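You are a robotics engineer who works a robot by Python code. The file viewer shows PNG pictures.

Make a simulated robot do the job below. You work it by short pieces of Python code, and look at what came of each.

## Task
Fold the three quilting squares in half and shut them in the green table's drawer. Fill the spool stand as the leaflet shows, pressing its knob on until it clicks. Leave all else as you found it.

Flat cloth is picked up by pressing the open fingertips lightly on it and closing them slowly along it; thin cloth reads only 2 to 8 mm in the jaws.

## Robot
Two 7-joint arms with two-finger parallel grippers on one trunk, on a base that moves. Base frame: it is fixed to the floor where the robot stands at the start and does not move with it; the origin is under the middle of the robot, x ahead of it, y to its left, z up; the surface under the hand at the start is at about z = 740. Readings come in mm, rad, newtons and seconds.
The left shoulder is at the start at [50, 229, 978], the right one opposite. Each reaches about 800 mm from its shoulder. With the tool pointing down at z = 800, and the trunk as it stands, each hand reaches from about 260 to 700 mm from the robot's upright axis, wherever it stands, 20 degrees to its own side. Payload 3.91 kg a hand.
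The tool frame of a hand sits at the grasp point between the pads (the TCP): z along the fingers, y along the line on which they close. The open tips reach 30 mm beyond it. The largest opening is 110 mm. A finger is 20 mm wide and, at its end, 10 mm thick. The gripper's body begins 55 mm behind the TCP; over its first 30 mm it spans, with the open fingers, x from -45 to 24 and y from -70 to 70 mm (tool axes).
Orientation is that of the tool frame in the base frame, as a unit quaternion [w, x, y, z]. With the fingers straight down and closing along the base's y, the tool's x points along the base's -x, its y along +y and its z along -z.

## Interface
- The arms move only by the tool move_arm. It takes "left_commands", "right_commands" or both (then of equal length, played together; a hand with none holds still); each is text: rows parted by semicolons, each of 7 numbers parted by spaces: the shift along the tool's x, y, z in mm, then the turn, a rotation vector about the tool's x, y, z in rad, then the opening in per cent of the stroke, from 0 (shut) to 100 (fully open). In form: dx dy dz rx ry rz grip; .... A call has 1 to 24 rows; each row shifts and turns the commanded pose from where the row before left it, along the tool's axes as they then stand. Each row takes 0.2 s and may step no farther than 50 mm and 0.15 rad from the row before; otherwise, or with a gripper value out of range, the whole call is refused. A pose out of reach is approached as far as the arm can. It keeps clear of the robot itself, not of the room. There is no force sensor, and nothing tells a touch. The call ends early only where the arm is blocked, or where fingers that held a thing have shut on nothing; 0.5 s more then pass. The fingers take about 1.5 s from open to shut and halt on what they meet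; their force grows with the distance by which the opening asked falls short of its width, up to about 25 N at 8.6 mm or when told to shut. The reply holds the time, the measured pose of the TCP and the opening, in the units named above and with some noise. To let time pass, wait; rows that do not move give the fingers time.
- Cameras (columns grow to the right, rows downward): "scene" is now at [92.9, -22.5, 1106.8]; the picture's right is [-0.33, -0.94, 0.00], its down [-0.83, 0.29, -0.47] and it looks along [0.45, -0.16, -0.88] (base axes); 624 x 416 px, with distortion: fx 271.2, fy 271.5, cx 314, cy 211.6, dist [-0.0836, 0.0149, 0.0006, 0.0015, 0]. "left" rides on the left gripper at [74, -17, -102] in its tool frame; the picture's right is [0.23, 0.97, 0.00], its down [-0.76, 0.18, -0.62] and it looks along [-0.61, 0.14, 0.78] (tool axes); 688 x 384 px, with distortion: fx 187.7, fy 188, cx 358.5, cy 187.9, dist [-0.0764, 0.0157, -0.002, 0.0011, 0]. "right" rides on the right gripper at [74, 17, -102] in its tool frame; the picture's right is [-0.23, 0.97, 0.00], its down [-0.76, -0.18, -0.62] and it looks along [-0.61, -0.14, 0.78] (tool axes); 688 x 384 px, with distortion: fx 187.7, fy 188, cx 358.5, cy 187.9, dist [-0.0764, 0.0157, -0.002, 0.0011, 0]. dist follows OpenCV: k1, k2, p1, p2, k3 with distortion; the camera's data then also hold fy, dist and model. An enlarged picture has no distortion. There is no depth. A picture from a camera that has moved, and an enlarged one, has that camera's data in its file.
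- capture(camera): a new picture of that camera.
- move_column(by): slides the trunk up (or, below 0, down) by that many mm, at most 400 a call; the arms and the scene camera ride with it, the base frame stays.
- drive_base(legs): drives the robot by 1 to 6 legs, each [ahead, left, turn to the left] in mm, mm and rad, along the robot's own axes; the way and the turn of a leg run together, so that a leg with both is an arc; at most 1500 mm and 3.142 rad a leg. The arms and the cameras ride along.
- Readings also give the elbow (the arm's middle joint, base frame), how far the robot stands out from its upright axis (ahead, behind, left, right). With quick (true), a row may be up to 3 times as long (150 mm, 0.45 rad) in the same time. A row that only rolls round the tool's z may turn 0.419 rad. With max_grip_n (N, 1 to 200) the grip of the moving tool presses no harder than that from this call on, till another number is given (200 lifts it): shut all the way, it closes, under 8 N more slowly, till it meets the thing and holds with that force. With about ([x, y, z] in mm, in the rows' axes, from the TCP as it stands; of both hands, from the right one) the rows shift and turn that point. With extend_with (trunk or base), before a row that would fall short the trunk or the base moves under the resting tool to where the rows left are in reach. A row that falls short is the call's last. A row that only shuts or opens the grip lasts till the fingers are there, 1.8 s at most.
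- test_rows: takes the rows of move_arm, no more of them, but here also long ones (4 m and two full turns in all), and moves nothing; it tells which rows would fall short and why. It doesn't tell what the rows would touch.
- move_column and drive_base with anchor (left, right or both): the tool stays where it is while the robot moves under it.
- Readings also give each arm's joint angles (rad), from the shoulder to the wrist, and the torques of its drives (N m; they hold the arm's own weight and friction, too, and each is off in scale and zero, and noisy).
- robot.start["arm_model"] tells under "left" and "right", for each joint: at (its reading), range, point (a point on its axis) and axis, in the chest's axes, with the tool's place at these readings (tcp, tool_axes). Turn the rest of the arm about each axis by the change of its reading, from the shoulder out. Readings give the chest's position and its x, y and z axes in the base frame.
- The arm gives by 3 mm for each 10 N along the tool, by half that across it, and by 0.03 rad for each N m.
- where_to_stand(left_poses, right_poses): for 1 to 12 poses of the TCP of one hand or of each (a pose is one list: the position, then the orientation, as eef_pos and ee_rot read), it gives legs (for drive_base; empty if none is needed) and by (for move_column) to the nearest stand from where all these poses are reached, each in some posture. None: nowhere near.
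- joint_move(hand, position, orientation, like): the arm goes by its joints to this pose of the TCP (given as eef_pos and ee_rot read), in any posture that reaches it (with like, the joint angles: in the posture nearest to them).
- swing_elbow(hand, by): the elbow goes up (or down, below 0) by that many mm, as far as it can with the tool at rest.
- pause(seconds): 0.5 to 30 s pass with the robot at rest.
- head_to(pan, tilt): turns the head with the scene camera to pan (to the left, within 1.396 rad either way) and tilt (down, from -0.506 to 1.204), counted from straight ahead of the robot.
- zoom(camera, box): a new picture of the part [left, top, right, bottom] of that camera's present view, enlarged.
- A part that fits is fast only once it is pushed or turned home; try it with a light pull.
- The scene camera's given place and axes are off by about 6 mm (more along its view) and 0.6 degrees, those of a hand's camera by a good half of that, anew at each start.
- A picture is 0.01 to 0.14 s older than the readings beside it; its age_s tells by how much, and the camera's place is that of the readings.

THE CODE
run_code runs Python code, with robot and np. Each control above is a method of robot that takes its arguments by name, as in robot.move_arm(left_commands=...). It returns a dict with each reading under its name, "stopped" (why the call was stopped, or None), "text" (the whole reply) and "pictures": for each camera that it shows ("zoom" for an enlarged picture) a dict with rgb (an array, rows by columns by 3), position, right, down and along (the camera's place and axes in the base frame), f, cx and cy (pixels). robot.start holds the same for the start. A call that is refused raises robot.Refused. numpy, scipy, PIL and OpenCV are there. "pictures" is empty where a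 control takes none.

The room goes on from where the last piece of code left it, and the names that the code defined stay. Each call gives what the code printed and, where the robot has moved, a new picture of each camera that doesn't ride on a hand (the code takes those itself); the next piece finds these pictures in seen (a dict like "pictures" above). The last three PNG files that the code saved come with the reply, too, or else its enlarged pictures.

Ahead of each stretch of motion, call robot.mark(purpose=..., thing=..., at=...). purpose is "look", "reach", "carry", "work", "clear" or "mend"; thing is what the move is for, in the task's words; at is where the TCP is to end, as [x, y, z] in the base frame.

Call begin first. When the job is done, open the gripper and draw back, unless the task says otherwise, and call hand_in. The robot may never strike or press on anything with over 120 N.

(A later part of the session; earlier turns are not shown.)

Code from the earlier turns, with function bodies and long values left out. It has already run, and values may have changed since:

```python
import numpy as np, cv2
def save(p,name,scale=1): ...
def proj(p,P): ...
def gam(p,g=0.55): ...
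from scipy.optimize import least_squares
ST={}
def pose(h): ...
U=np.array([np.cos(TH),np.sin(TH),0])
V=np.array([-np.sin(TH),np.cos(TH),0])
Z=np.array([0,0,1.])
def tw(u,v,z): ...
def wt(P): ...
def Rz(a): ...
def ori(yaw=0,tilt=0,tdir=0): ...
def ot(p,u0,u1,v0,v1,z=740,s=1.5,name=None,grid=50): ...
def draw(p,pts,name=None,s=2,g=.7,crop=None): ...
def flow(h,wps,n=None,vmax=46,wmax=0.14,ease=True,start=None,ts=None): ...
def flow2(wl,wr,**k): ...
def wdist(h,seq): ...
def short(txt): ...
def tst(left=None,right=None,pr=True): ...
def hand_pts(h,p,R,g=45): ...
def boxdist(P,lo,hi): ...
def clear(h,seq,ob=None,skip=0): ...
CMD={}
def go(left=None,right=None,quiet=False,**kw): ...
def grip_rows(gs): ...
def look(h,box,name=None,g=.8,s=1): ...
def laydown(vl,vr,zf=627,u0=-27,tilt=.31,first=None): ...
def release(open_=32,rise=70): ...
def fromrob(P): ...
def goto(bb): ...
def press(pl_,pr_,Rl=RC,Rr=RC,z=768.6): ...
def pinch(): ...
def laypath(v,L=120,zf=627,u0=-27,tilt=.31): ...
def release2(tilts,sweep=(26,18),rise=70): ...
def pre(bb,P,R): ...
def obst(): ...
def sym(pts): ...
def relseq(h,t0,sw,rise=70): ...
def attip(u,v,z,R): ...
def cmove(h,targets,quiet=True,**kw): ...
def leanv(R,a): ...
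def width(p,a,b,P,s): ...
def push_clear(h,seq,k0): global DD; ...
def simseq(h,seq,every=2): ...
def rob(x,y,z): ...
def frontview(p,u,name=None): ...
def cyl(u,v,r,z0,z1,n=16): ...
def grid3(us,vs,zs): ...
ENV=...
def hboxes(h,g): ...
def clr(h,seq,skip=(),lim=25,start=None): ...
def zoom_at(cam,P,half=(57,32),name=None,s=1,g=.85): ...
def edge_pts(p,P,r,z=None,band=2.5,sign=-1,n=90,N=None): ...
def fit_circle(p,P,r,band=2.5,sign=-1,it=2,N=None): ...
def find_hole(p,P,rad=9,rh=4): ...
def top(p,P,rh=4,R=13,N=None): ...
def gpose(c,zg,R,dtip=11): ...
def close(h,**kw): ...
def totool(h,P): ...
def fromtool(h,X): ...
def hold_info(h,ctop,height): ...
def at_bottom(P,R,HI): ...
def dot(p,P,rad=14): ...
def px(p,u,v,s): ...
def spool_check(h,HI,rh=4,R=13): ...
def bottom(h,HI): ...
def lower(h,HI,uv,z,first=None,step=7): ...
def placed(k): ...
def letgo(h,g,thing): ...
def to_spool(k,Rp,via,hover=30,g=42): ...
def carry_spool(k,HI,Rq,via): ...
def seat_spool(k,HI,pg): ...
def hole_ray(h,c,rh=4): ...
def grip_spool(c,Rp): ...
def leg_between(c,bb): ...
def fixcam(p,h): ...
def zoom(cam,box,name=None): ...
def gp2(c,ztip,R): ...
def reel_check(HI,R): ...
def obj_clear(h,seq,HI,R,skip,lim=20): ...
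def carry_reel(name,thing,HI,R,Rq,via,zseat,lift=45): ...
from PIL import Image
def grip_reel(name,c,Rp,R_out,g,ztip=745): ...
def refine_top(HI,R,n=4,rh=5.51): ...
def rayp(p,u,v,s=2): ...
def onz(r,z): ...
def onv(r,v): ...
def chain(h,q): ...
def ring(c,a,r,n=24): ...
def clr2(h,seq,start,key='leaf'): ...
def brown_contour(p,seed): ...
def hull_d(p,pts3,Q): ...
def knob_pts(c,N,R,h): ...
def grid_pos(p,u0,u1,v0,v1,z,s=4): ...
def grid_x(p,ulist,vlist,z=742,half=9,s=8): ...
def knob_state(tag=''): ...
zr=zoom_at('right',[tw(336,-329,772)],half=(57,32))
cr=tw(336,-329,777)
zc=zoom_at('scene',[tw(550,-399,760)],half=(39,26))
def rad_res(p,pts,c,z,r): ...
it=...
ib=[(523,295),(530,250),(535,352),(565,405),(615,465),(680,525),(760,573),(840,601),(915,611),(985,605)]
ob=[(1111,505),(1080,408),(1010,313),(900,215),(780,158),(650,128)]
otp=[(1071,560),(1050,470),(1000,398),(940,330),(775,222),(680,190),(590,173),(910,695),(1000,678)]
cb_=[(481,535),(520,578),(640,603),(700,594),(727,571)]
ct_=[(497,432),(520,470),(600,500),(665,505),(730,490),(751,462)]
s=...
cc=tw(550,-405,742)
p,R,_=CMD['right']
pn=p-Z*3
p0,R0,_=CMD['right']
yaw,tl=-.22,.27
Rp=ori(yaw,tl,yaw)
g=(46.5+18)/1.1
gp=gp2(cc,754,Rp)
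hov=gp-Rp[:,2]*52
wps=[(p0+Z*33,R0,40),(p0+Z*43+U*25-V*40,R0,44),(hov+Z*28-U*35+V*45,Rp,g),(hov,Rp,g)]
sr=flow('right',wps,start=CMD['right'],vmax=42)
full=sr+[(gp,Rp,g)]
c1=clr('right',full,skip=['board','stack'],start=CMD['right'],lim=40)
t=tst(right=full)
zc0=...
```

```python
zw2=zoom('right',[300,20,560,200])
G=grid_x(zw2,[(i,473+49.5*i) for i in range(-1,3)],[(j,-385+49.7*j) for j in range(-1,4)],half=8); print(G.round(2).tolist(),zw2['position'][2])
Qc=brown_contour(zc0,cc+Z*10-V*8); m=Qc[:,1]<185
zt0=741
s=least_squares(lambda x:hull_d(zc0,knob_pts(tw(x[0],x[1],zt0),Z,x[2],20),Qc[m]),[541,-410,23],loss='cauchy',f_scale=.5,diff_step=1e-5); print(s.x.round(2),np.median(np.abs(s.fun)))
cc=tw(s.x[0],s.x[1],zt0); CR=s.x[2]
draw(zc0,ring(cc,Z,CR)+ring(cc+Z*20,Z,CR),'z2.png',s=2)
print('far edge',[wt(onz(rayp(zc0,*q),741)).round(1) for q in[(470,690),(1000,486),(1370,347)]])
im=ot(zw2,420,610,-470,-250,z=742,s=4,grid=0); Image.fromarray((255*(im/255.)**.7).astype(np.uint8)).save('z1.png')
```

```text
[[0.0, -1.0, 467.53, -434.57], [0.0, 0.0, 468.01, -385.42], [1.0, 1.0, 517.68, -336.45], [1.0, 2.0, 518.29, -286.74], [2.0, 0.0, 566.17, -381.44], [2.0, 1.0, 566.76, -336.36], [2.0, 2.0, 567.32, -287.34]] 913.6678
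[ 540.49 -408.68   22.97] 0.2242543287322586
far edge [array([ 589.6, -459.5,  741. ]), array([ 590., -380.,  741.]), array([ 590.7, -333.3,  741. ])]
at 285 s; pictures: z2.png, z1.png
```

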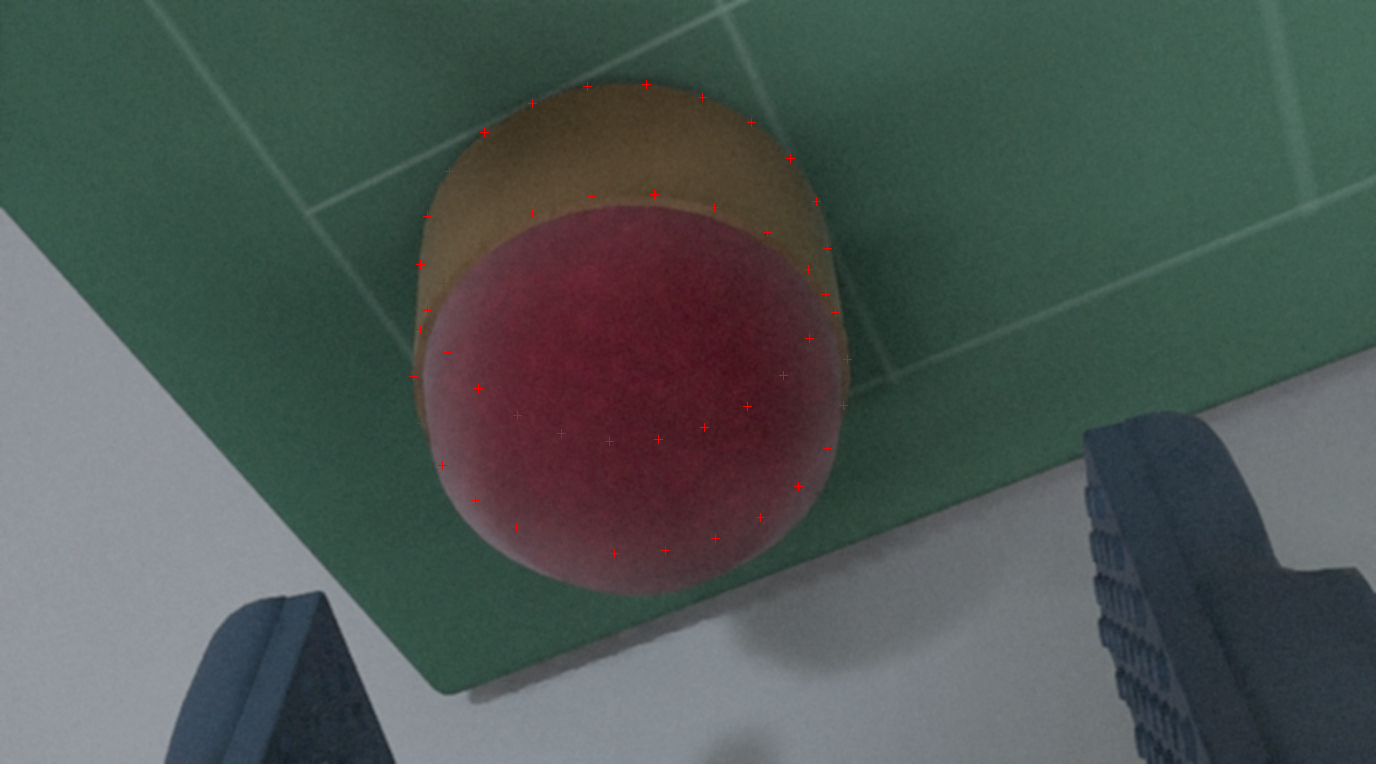

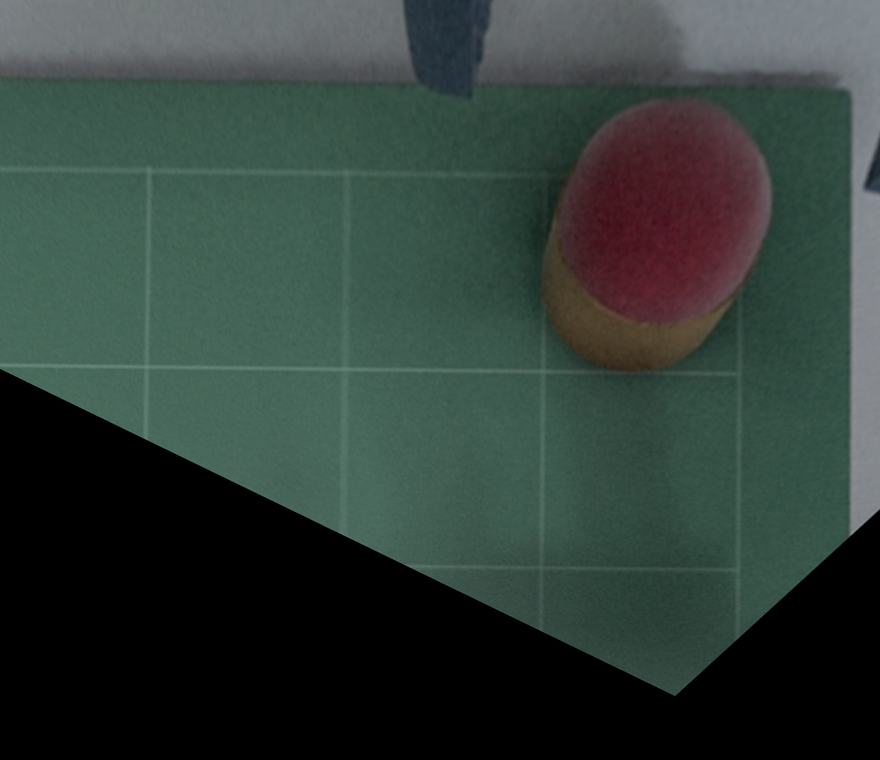

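```python
zt0=739.1
s=least_squares(lambda x:hull_d(zc0,knob_pts(tw(x[0],x[1],zt0),Z,x[2],20.4),Qc[m]),[541,-410,23],loss='cauchy',f_scale=.5,diff_step=1e-5); print(s.x.round(2))
cc=tw(s.x[0],s.x[1],zt0); CR=s.x[2]
c_=wt(cc-Rp[:,1]*1.9); ENV['cushion']=np.vstack([cyl(c_[0],c_[1],23.3,742,760,24),cyl(c_[0],c_[1],18,760,780,16)])
gp=gp2(cc,752.6,Rp)-Rp[:,1]*1.9
sr=flow('right',[(gp+Z*26-U*6,Rp,g),(gp,Rp,g)],vmax=16,start=CMD['right']); c1=clr('right',sr,start=CMD['right'],lim=40); print(c1); t=tst(right=sr)
if t.startswith('every') and min(c1.values())>=2:
    cmove('right',sr); print('lag',(pose('right')[0]-CMD['right'][0]).round(1))
    zc1=zoom_at('right',[cc+Z*15],half=(72,40)); Qc1=brown_contour(zc1,cc+Z*10); ytop=Qc1[:,1].min(); m1=Qc1[:,1]<ytop+120
    s=least_squares(lambda x:hull_d(zc1,knob_pts(tw(*x),Z,CR,20.4),Qc1[m1]),wt(cc),loss='cauchy',f_scale=.5,diff_step=1e-5); print(s.x.round(2),np.median(np.abs(s.fun)))
    cc1=tw(*s.x); print('in tool',totool('right',cc1).round(2),'tip z',(pose('right')[0]+pose('right')[1][:,2]*30)[2].round(1))
    draw(zc1,ring(cc1,Z,CR)+ring(cc1+Z*20.4,Z,CR),'z2.png',s=2)
    r=close('right')
    zc2=zoom_at('right',[cc+Z*15],half=(72,40)); draw(zc2,ring(cc1,Z,CR)+ring(cc1+Z*20.4,Z,CR),'z3.png',s=2)
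    zoom_at('scene',[tw(545,-399,765)],half=(39,26),name='z1.png',s=2)
```

```text
[ 541.66 -409.22   23.22]
{'wall': 25, 'cushion': 9, 'yellow': 30, 'blue': 28, 'purple': 33}
every row is in reach
lag [ 0.1  0.3 -1.3]
[ 542.09 -409.45  740.15] 0.2082210993861919
in tool [ 4.71  1.38 40.23] tip z 751.2
opening 44.5
at 288 s; pictures: scene, z2.png, z3.png, z1.png
```

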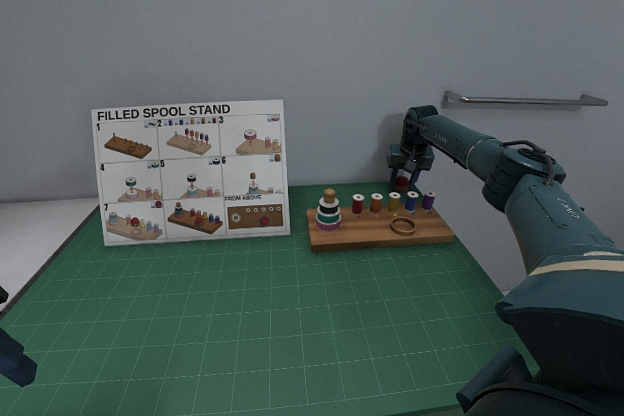

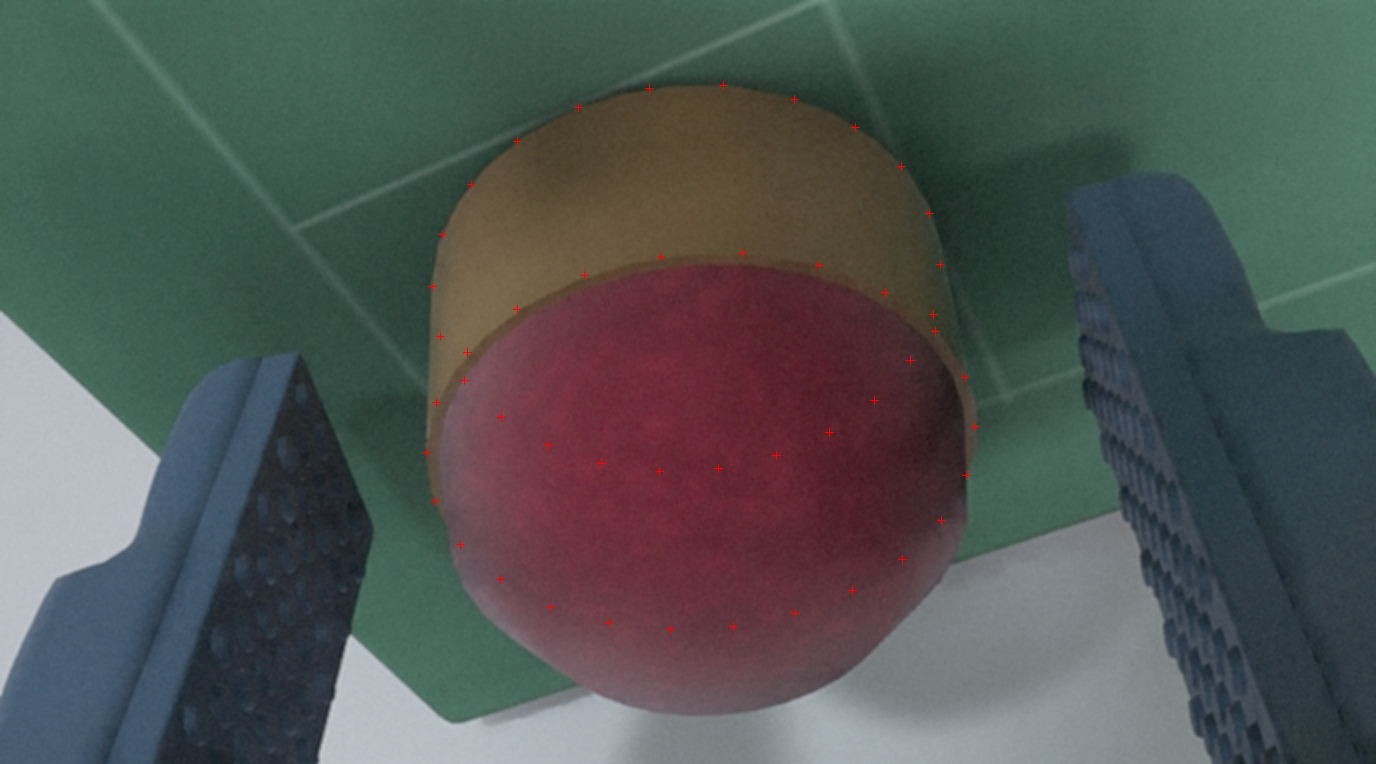

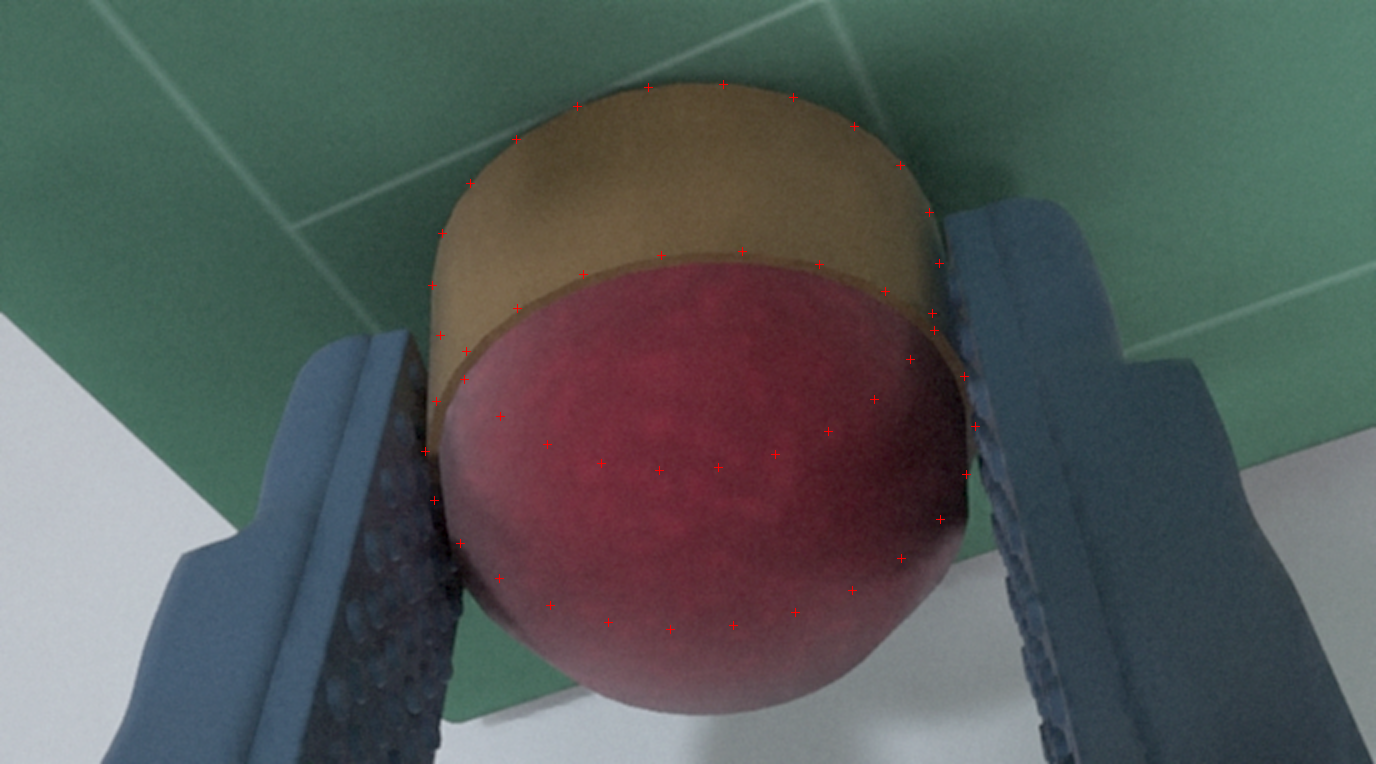

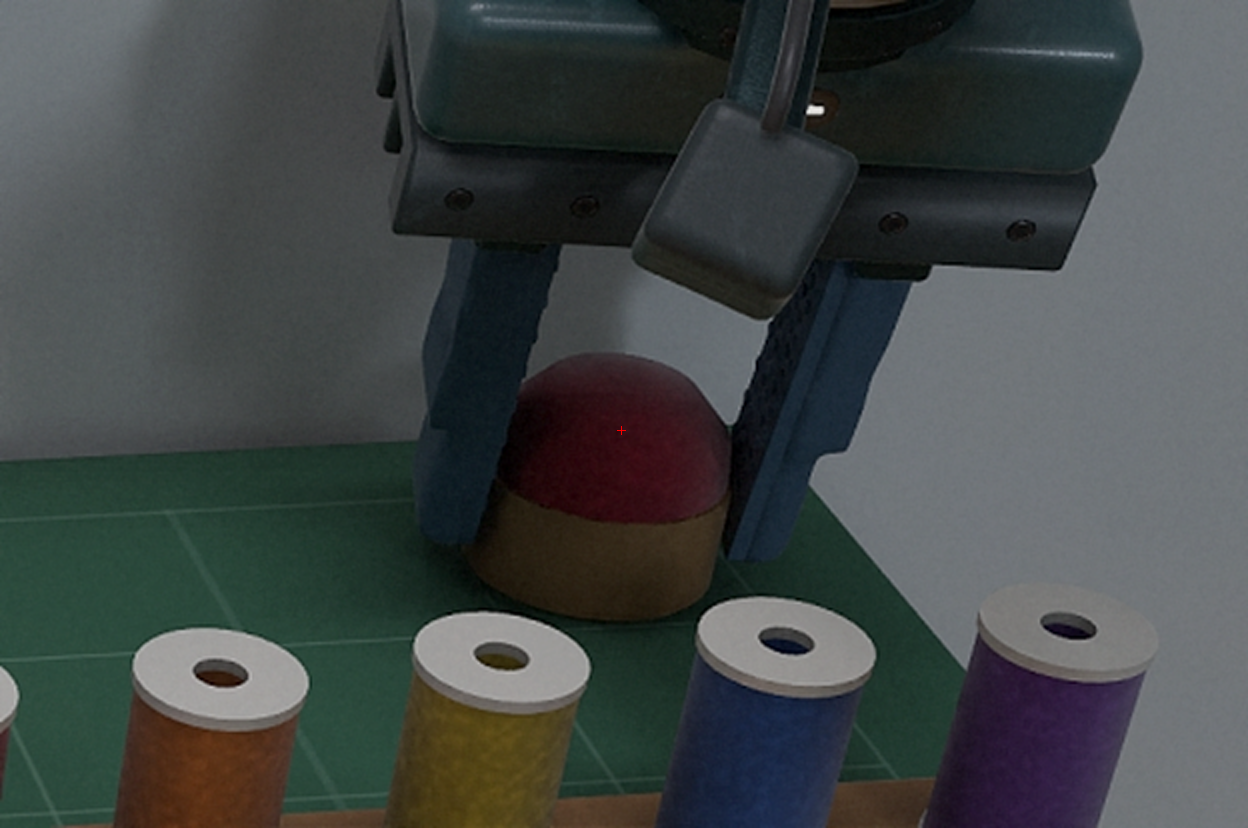

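```python
HI=hold_info('right',cc1+Z*20.4,20.4); Rq=Rp; RG=np.array([336.8,-328.8])
p0,R0,_=CMD['right']; gg=42
wps=[(p0+Z*42-U*10,R0,0),(at_bottom(tw(478,-385,828),Rq,HI),Rq,0),(at_bottom(tw(410,-358,836),Rq,HI),Rq,0),(at_bottom(tw(352,-335,826),Rq,HI),Rq,0),(at_bottom(tw(*RG,796),Rq,HI),Rq,0)]
sr=flow('right',wps,start=CMD['right'],vmax=36)
sg=[(p,Rr,gg) for p,Rr,_ in sr]+[(at_bottom(tw(*RG,770),Rq,HI),Rq,gg+12)]
c1=clr('right',sg,skip=['cushion','board','ring']); d=obj_clear('right',sr,HI,23.3,['cushion'],lim=30); print(len(sr),c1,d)
t=tst(right=sr+[(at_bottom(tw(*RG,769),Rq,HI),Rq,0)])
def cush_state():
    N=pose('right')[1]@HI['ax']; kb=fromtool('right',HI['top']-HI['ax']*HI['H'])
    zh=zoom_at('right',[kb+Z*2],half=(86,48)); draw(zh,ring(kb,N,CR)+ring(kb+N*20.4,N,CR),'z2.png',s=2)
    zs=zoom_at('scene',[tw(336,-322,790)],half=(39,26),name='z1.png',s=2)
    print('bottom',wt(kb).round(2),'open',ST['right_opening']); return zh,zs
if t.startswith('every') and min(list(c1.values())+list(d.values())+[99])>8:
    robot.mark(purpose="carry",thing="pincushion into the ring",at=at_bottom(tw(*RG,770),Rq,HI).tolist())
    cmove('right',sr); zh,zs=cush_state()
```

```text
10 {} {'blue': 22, 'yellow': 20, 'ring': 19, 'board': 30}
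every row is in reach
bottom [ 336.64 -328.66  795.17] open 44.5
at 291 s; pictures: scene, z2.png, z1.png
```

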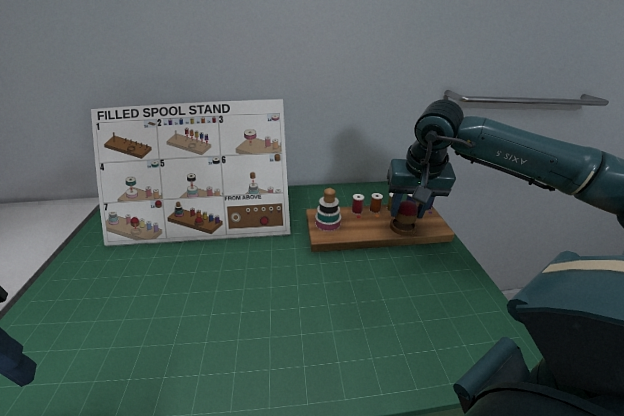

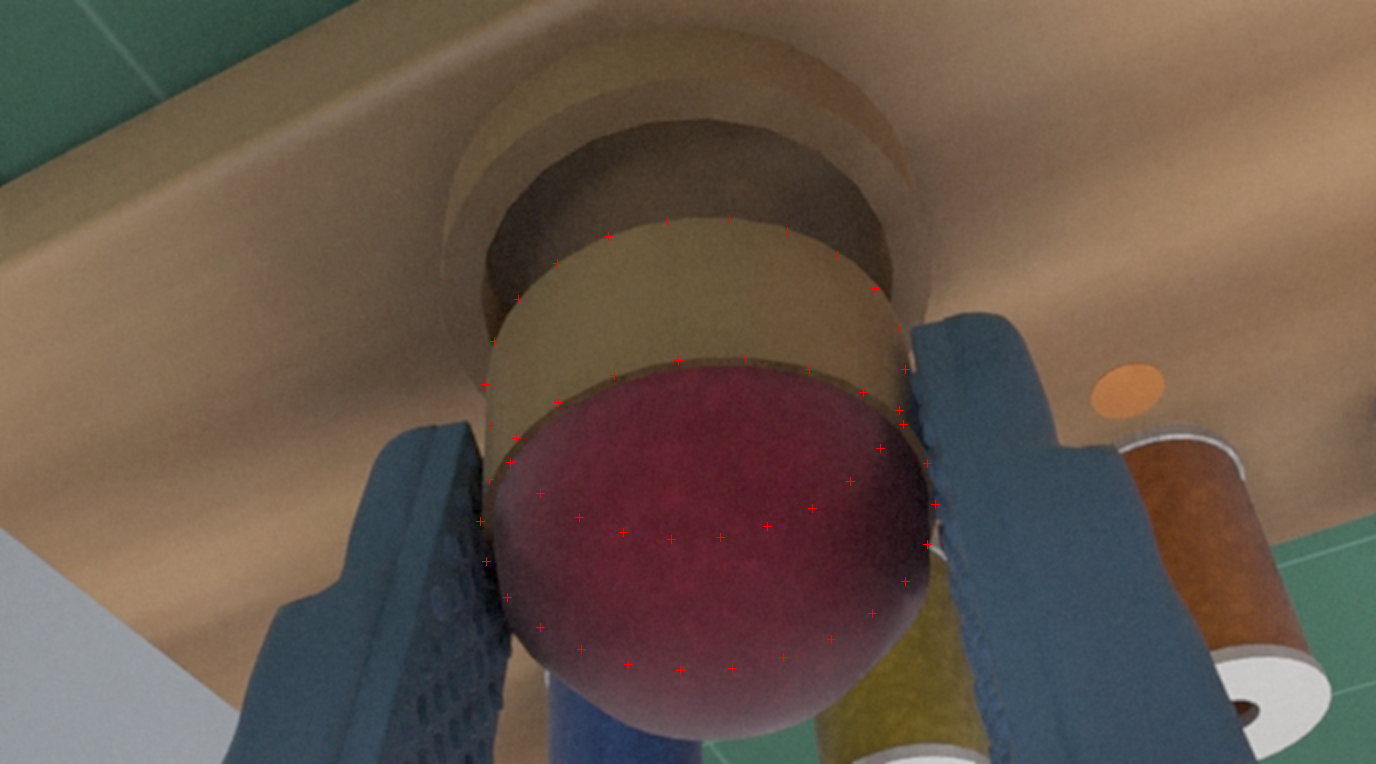

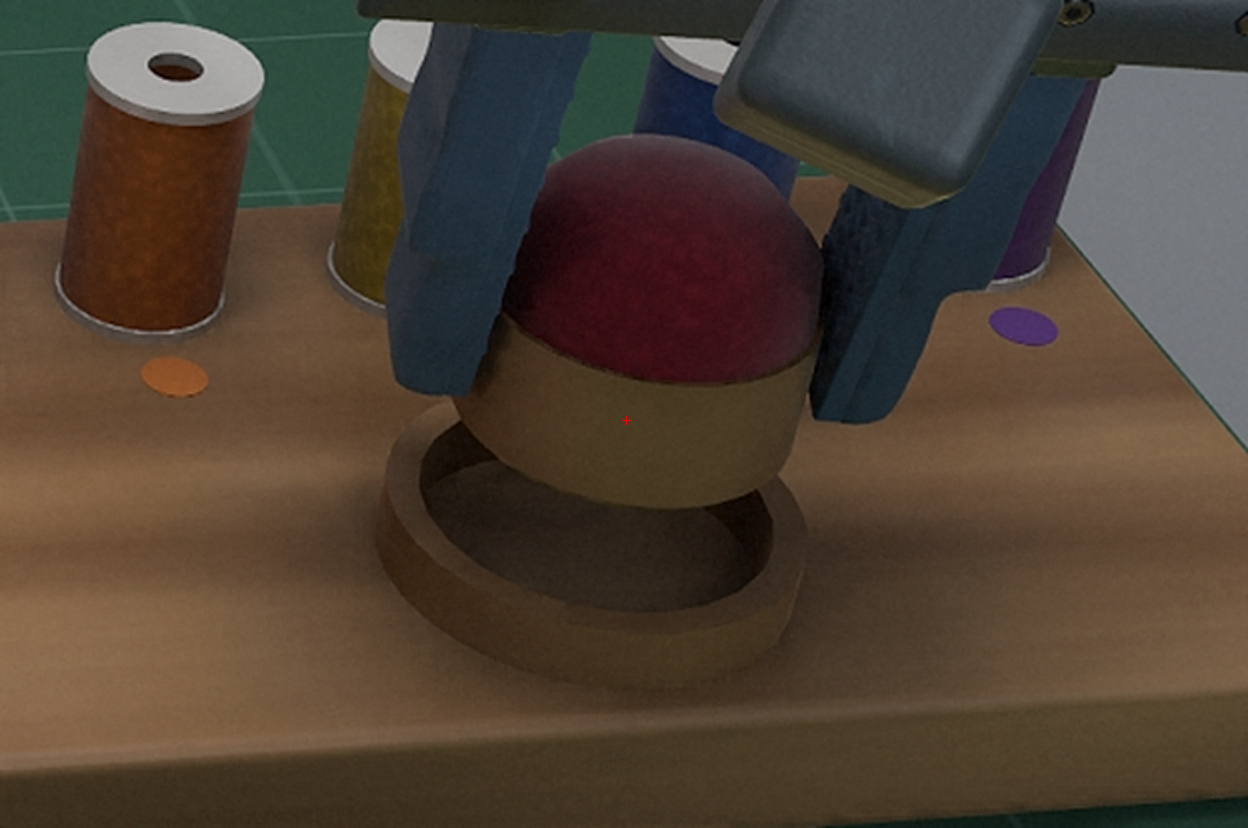

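```python
rh_=[(482,300),(488,250),(505,210),(540,173),(590,143),(645,123),(705,119),(765,129),(815,153),(855,187),(882,228),(893,275)]
ch_=[(608,236),(665,219),(720,216),(780,225),(835,251),(876,289),(556,263),(518,299)]
rs_=[(420,480),(432,520),(470,558),(520,584),(590,607),(660,611),(720,598),(760,568),(774,535),(768,505),(435,440)]
cs_=[(452,398),(470,435),(510,465),(560,490),(630,506),(700,507),(750,495),(780,470)]
def snap(p,pts,c,z):
    im=cv2.GaussianBlur(p['rgb'].astype(np.float32),(0,0),1.2); out=[]
    from scipy.ndimage import map_coordinates as mc
    for q in pts:
        P=onz(rayp(p,*q),z); n=P-c; n[2]=0; n/=np.linalg.norm(n); tg=np.cross(Z,n); ss=np.linspace(-1.2,1.2,49)
        pr=0
        for k in np.linspace(-1.2,1.2,7):
            uv=proj(p,[P+n*x+tg*k for x in ss]); pr=pr+np.array([mc(im[...,i],[uv[:,1],uv[:,0]],order=1) for i in range(3)])
        gr=np.linalg.norm(np.gradient(pr,axis=1),axis=0); w=np.maximum(gr-.7*gr.max(),0); uv=proj(p,[P+n*(w@ss/w.sum())])[0]; out.append(((uv[0]+.5)*2-.5,(uv[1]+.5)*2-.5))
    return out
kb=fromtool('right',HI['top']-HI['ax']*HI['H'])
rh2=snap(zh,rh_,tw(*RG,0),778); ch2=snap(zh,ch_,kb,795); rs2=snap(zs,rs_,tw(335,-322,0),774); cs2=snap(zs,cs_,tw(335,-322,0),791)
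def cfit(p,pts,z,r=None):
    s=least_squares(lambda x:rad_res(p,pts,tw(x[0],x[1],0),z,x[2] if r is None else r),[336,-326,24]); return s.x.round(2),np.abs(s.fun).mean().round(2)
for z in(776,778,780): print('ring hand',z,cfit(zh,rh2,z))
print('cush hand',cfit(zh,ch2,kb[2],CR),cfit(zh,ch2,kb[2]))
print('ring scene',cfit(zs,rs2,774))
for dz in(15,17,19): print('cush scene',dz,cfit(zs,cs2,774+dz))
```

```text
ring hand 776 (array([ 339.  , -329.73,   24.61]), np.float64(0.02))
ring hand 778 (array([ 337.5 , -329.12,   24.26]), np.float64(0.02))
ring hand 780 (array([ 336.  , -328.51,   23.91]), np.float64(0.02))
cush hand (array([ 336.58, -328.31,   24.  ]), np.float64(0.04)) (array([ 336.75, -328.39,   23.39]), np.float64(0.02))
ring scene (array([ 337.8 , -321.38,   24.19]), np.float64(0.07))
cush scene 15 (array([ 340.64, -323.11,   23.19]), np.float64(0.11))
cush scene 17 (array([ 338.1 , -321.71,   23.06]), np.float64(0.11))
cush scene 19 (array([ 335.55, -320.31,   22.93]), np.float64(0.11))
at 291 s; pictures: none, as the robot has not moved
```

```python
p,R,_=CMD['right']; b=bottom('right',HI); d=U*2.0-V*1.1
cmove('right',[(p+d*.6-Z*5,R,0),(p+d-Z*11,R,0),(p+d-Z*16,R,0),(p+d-Z*20,R,0),(p+d-Z*22.5,R,0)])
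lag=pose('right')[0]-CMD['right'][0]; print(bottom('right',HI).round(2),lag.round(2))
zh,zs=cush_state()
```

```text
[ 338.68 -330.2   771.97] [-0.06 -0.26 -1.53]
bottom [ 338.68 -330.2   771.97] open 44.5
at 292 s; pictures: scene, z2.png, z1.png
```

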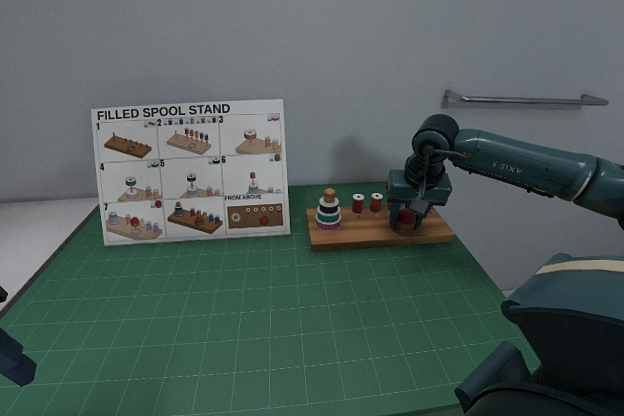

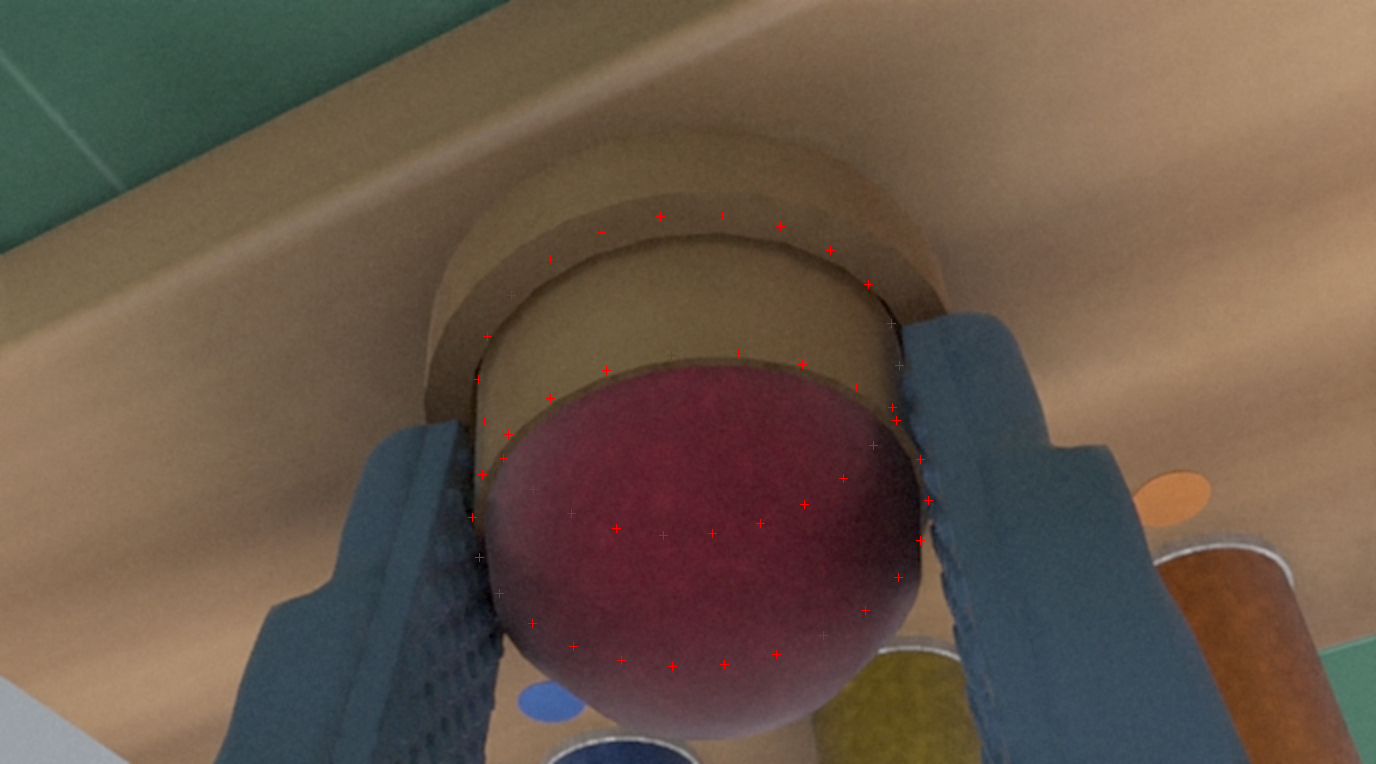

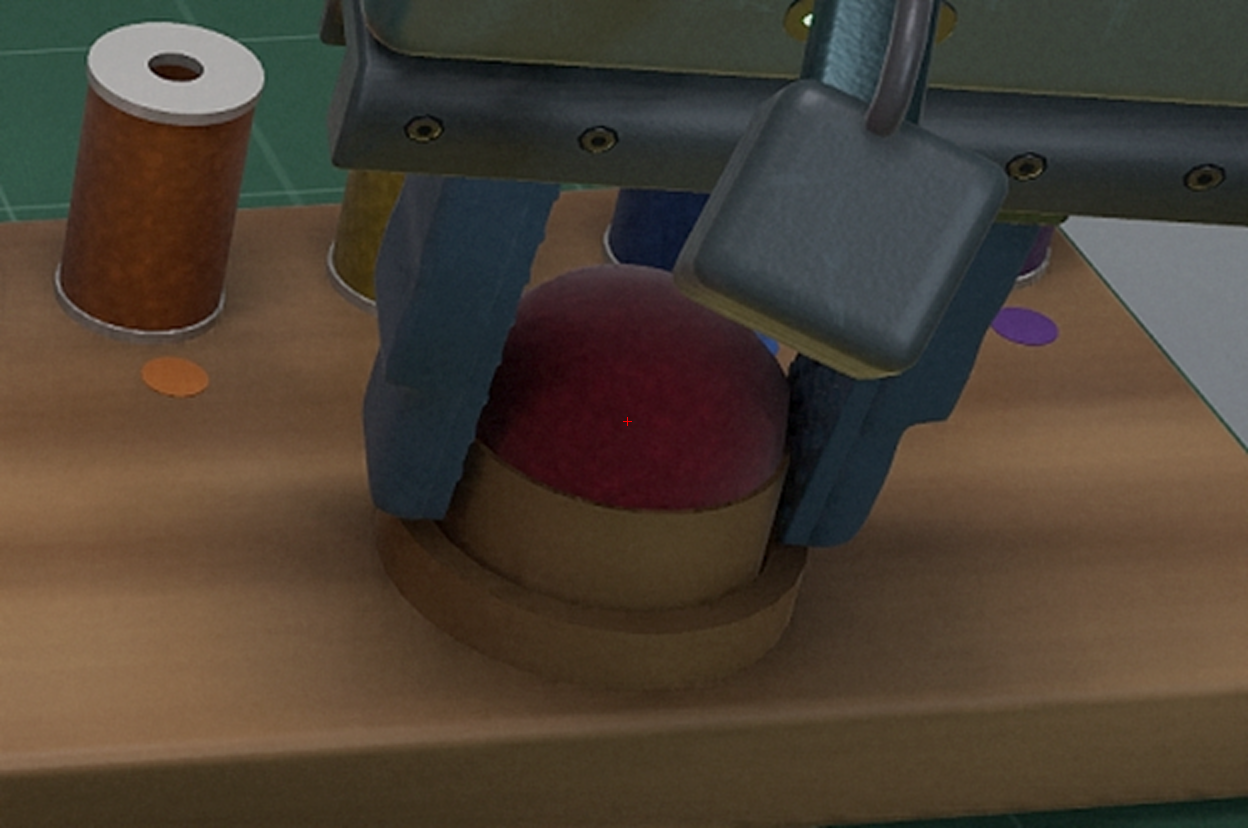

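```python
p,R,_=CMD['right']
cmove('right',[(p-Z*3.5,R,0),(p-Z*6,R,0)])
lag=pose('right')[0]-CMD['right'][0]; print(bottom('right',HI).round(2),lag.round(2))
if bottom('right',HI)[2]<769.5:
    p,R,_=CMD['right']; p=p+Z*max(0,lag[2]+1.8)
    Re=ori(-.15,.1,-.15); pe=tw(170,-345,900)
    robot.mark(purpose="clear",thing="pincushion",at=pe.tolist())
    cmove('right',[(p,R,56),(p+Z*.1,R,56),(p+Z*.2,R,56)]); print(ST['right_opening'])
    p0=CMD['right'][0]
    sr=flow('right',[(p0+Z*42-U*8,R,62),(p0+Z*82-U*65,ori(-.2,.2,-.2),70),(pe,Re,80)],start=CMD['right'],vmax=40)
    ENV['cushion']=np.vstack([cyl(338.7,-332,23.3,767,787,24),cyl(338.7,-332,17,787,808,16)])
    c1=clr('right',sr,skip=['board','ring'],start=CMD['right'],lim=40); print(c1); t=tst(right=sr)
    if t.startswith('every') and ST['right_opening']>55: cmove('right',sr)
look('scene',[296,165,464,277],'z1.png',s=2)
look('scene',[85,95,295,250],'z2.png',s=2);
```

```text
[ 338.92 -330.49  770.28] [ 0.14 -0.36  2.77]
at 293 s; pictures: scene, z1.png, z2.png
```

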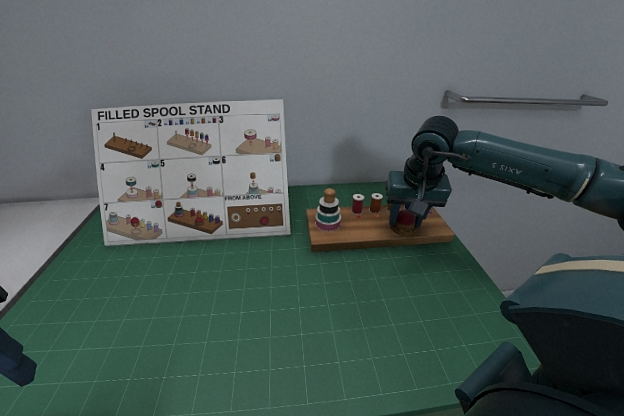

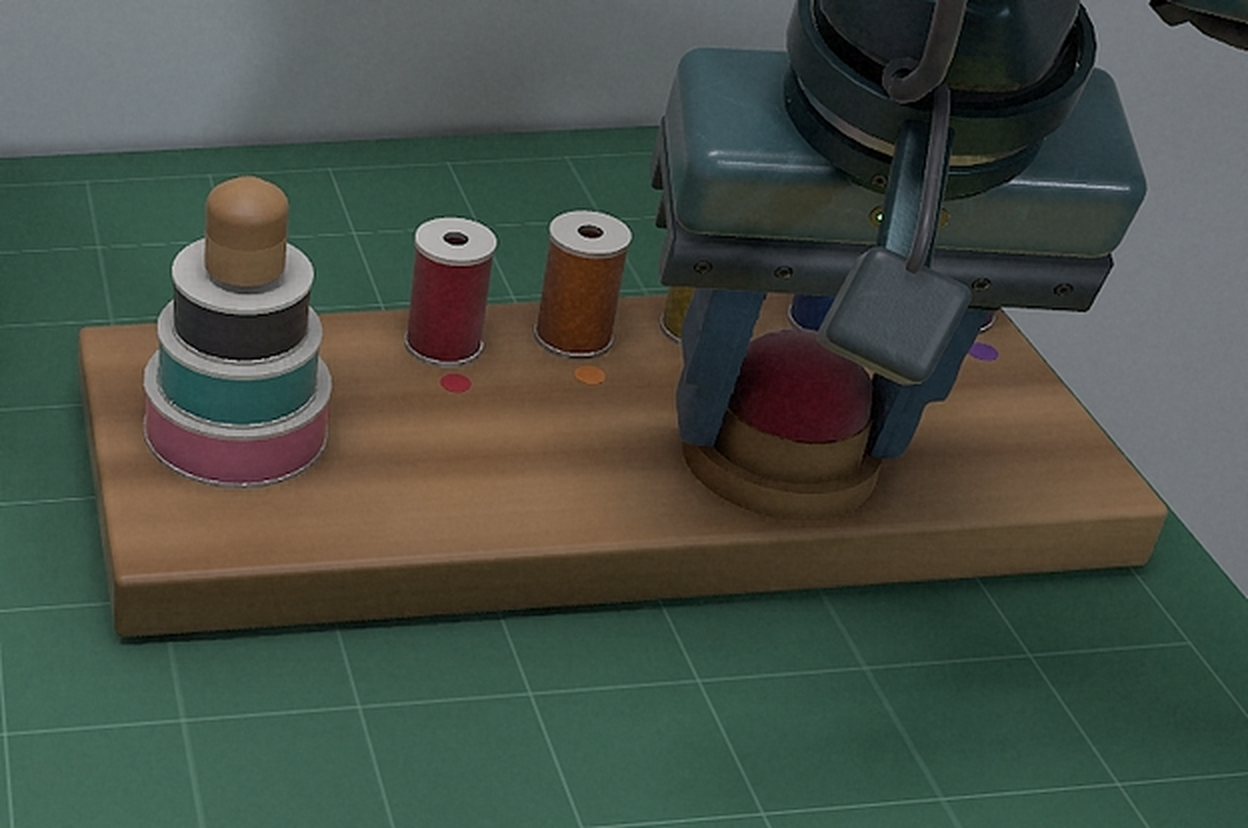

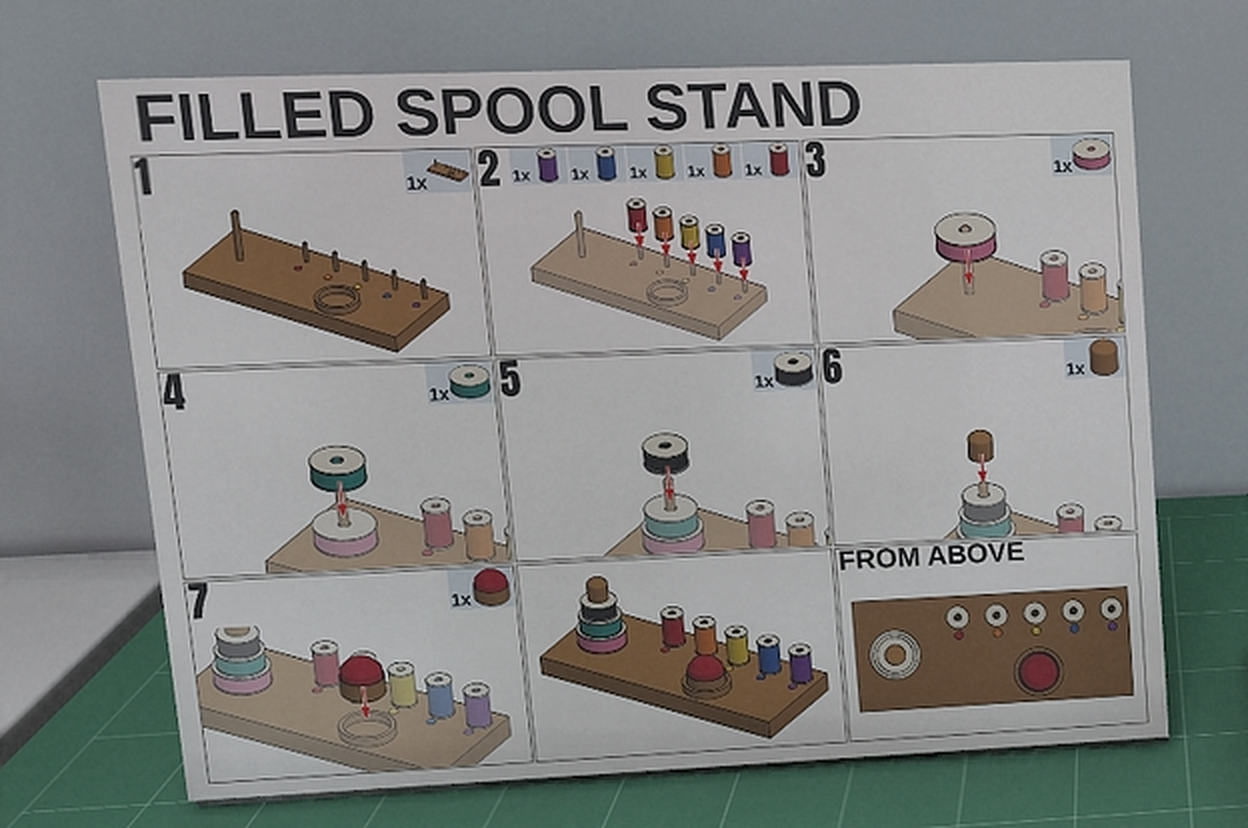

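```python
zh,zs=cush_state()
zs2=zoom_at('scene',[tw(330,-322,776)],half=(24,16)); save(gam(zs2,.6),'z3.png',2)
```

```text
bottom [ 338.92 -330.49  770.28] open 44.5
at 293 s; pictures: z2.png, z1.png, z3.png
```

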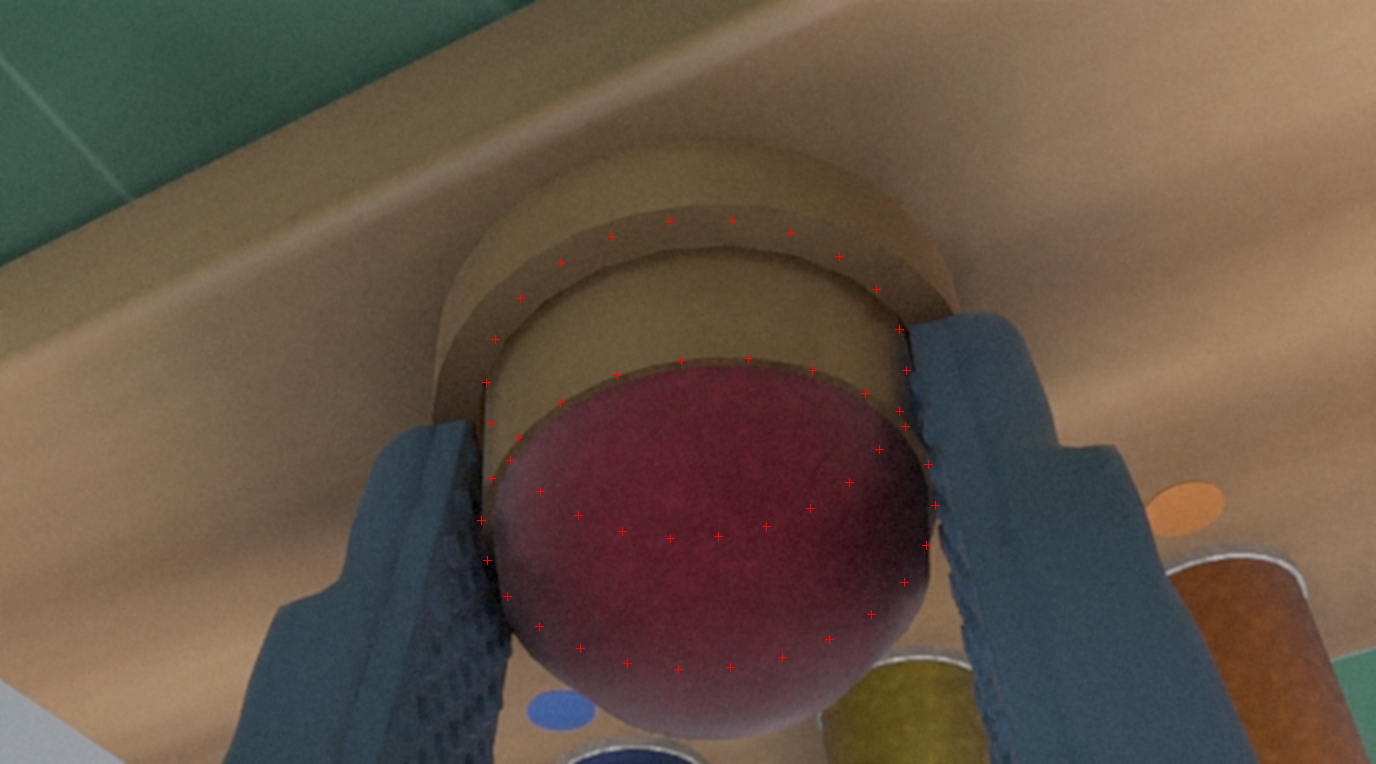

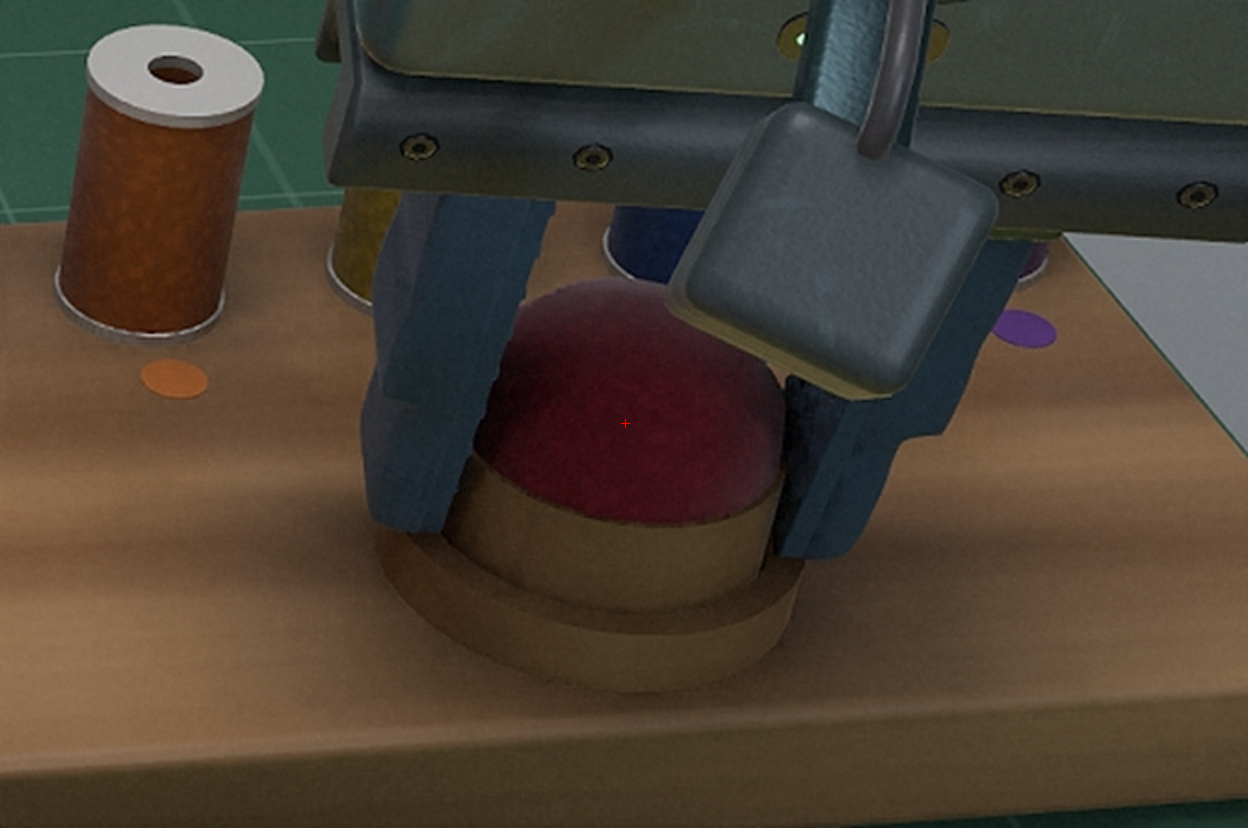

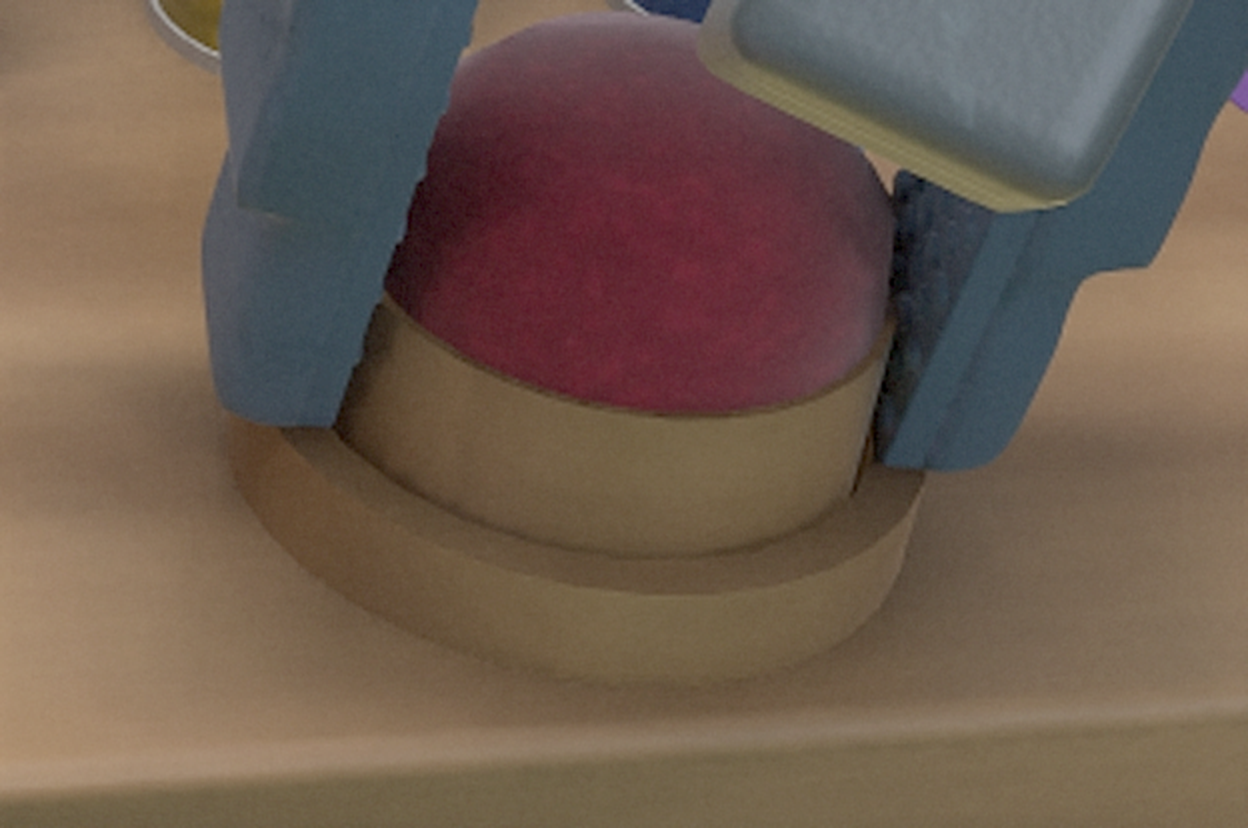

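```python
p,R,_=CMD['right']; p=p+Z*4
Re=ori(-.15,.1,-.15); pe=tw(170,-345,900)
sr=flow('right',[(p+Z*42-U*8,R,62),(p+Z*82-U*65,ori(-.2,.2,-.2),70),(pe,Re,80)],start=(p+Z*.2,R,56),vmax=40)
ENV['cushion']=np.vstack([cyl(338.9,-332,23.3,767,787,24),cyl(338.9,-332,17,787,808,16)])
c1=clr('right',sr,skip=['board','ring'],start=(p+Z*.2,R,56),lim=40); print(c1); t=tst(right=sr)
robot.mark(purpose="clear",thing="pincushion",at=pe.tolist())
cmove('right',[(p,R,56),(p+Z*.1,R,56),(p+Z*.2,R,56)]); print(ST['right_opening'])
zs2=zoom_at('scene',[tw(330,-322,776)],half=(24,16)); save(gam(zs2,.6),'z3.png',2)
if t.startswith('every') and ST['right_opening']>55 and min(c1.values())>3: cmove('right',sr)
look('scene',[296,165,464,277],'z1.png',s=2); print(wt(pose('right')[0]),ST['right_opening'],ST['left_opening'])
```

```text
{'cushion': 8, 'orange': 37}
every row is in reach
61.6
[ 169.96850813 -344.64881582  899.2       ] 86.6 49.9
at 296 s; pictures: scene, z3.png, z1.png
```

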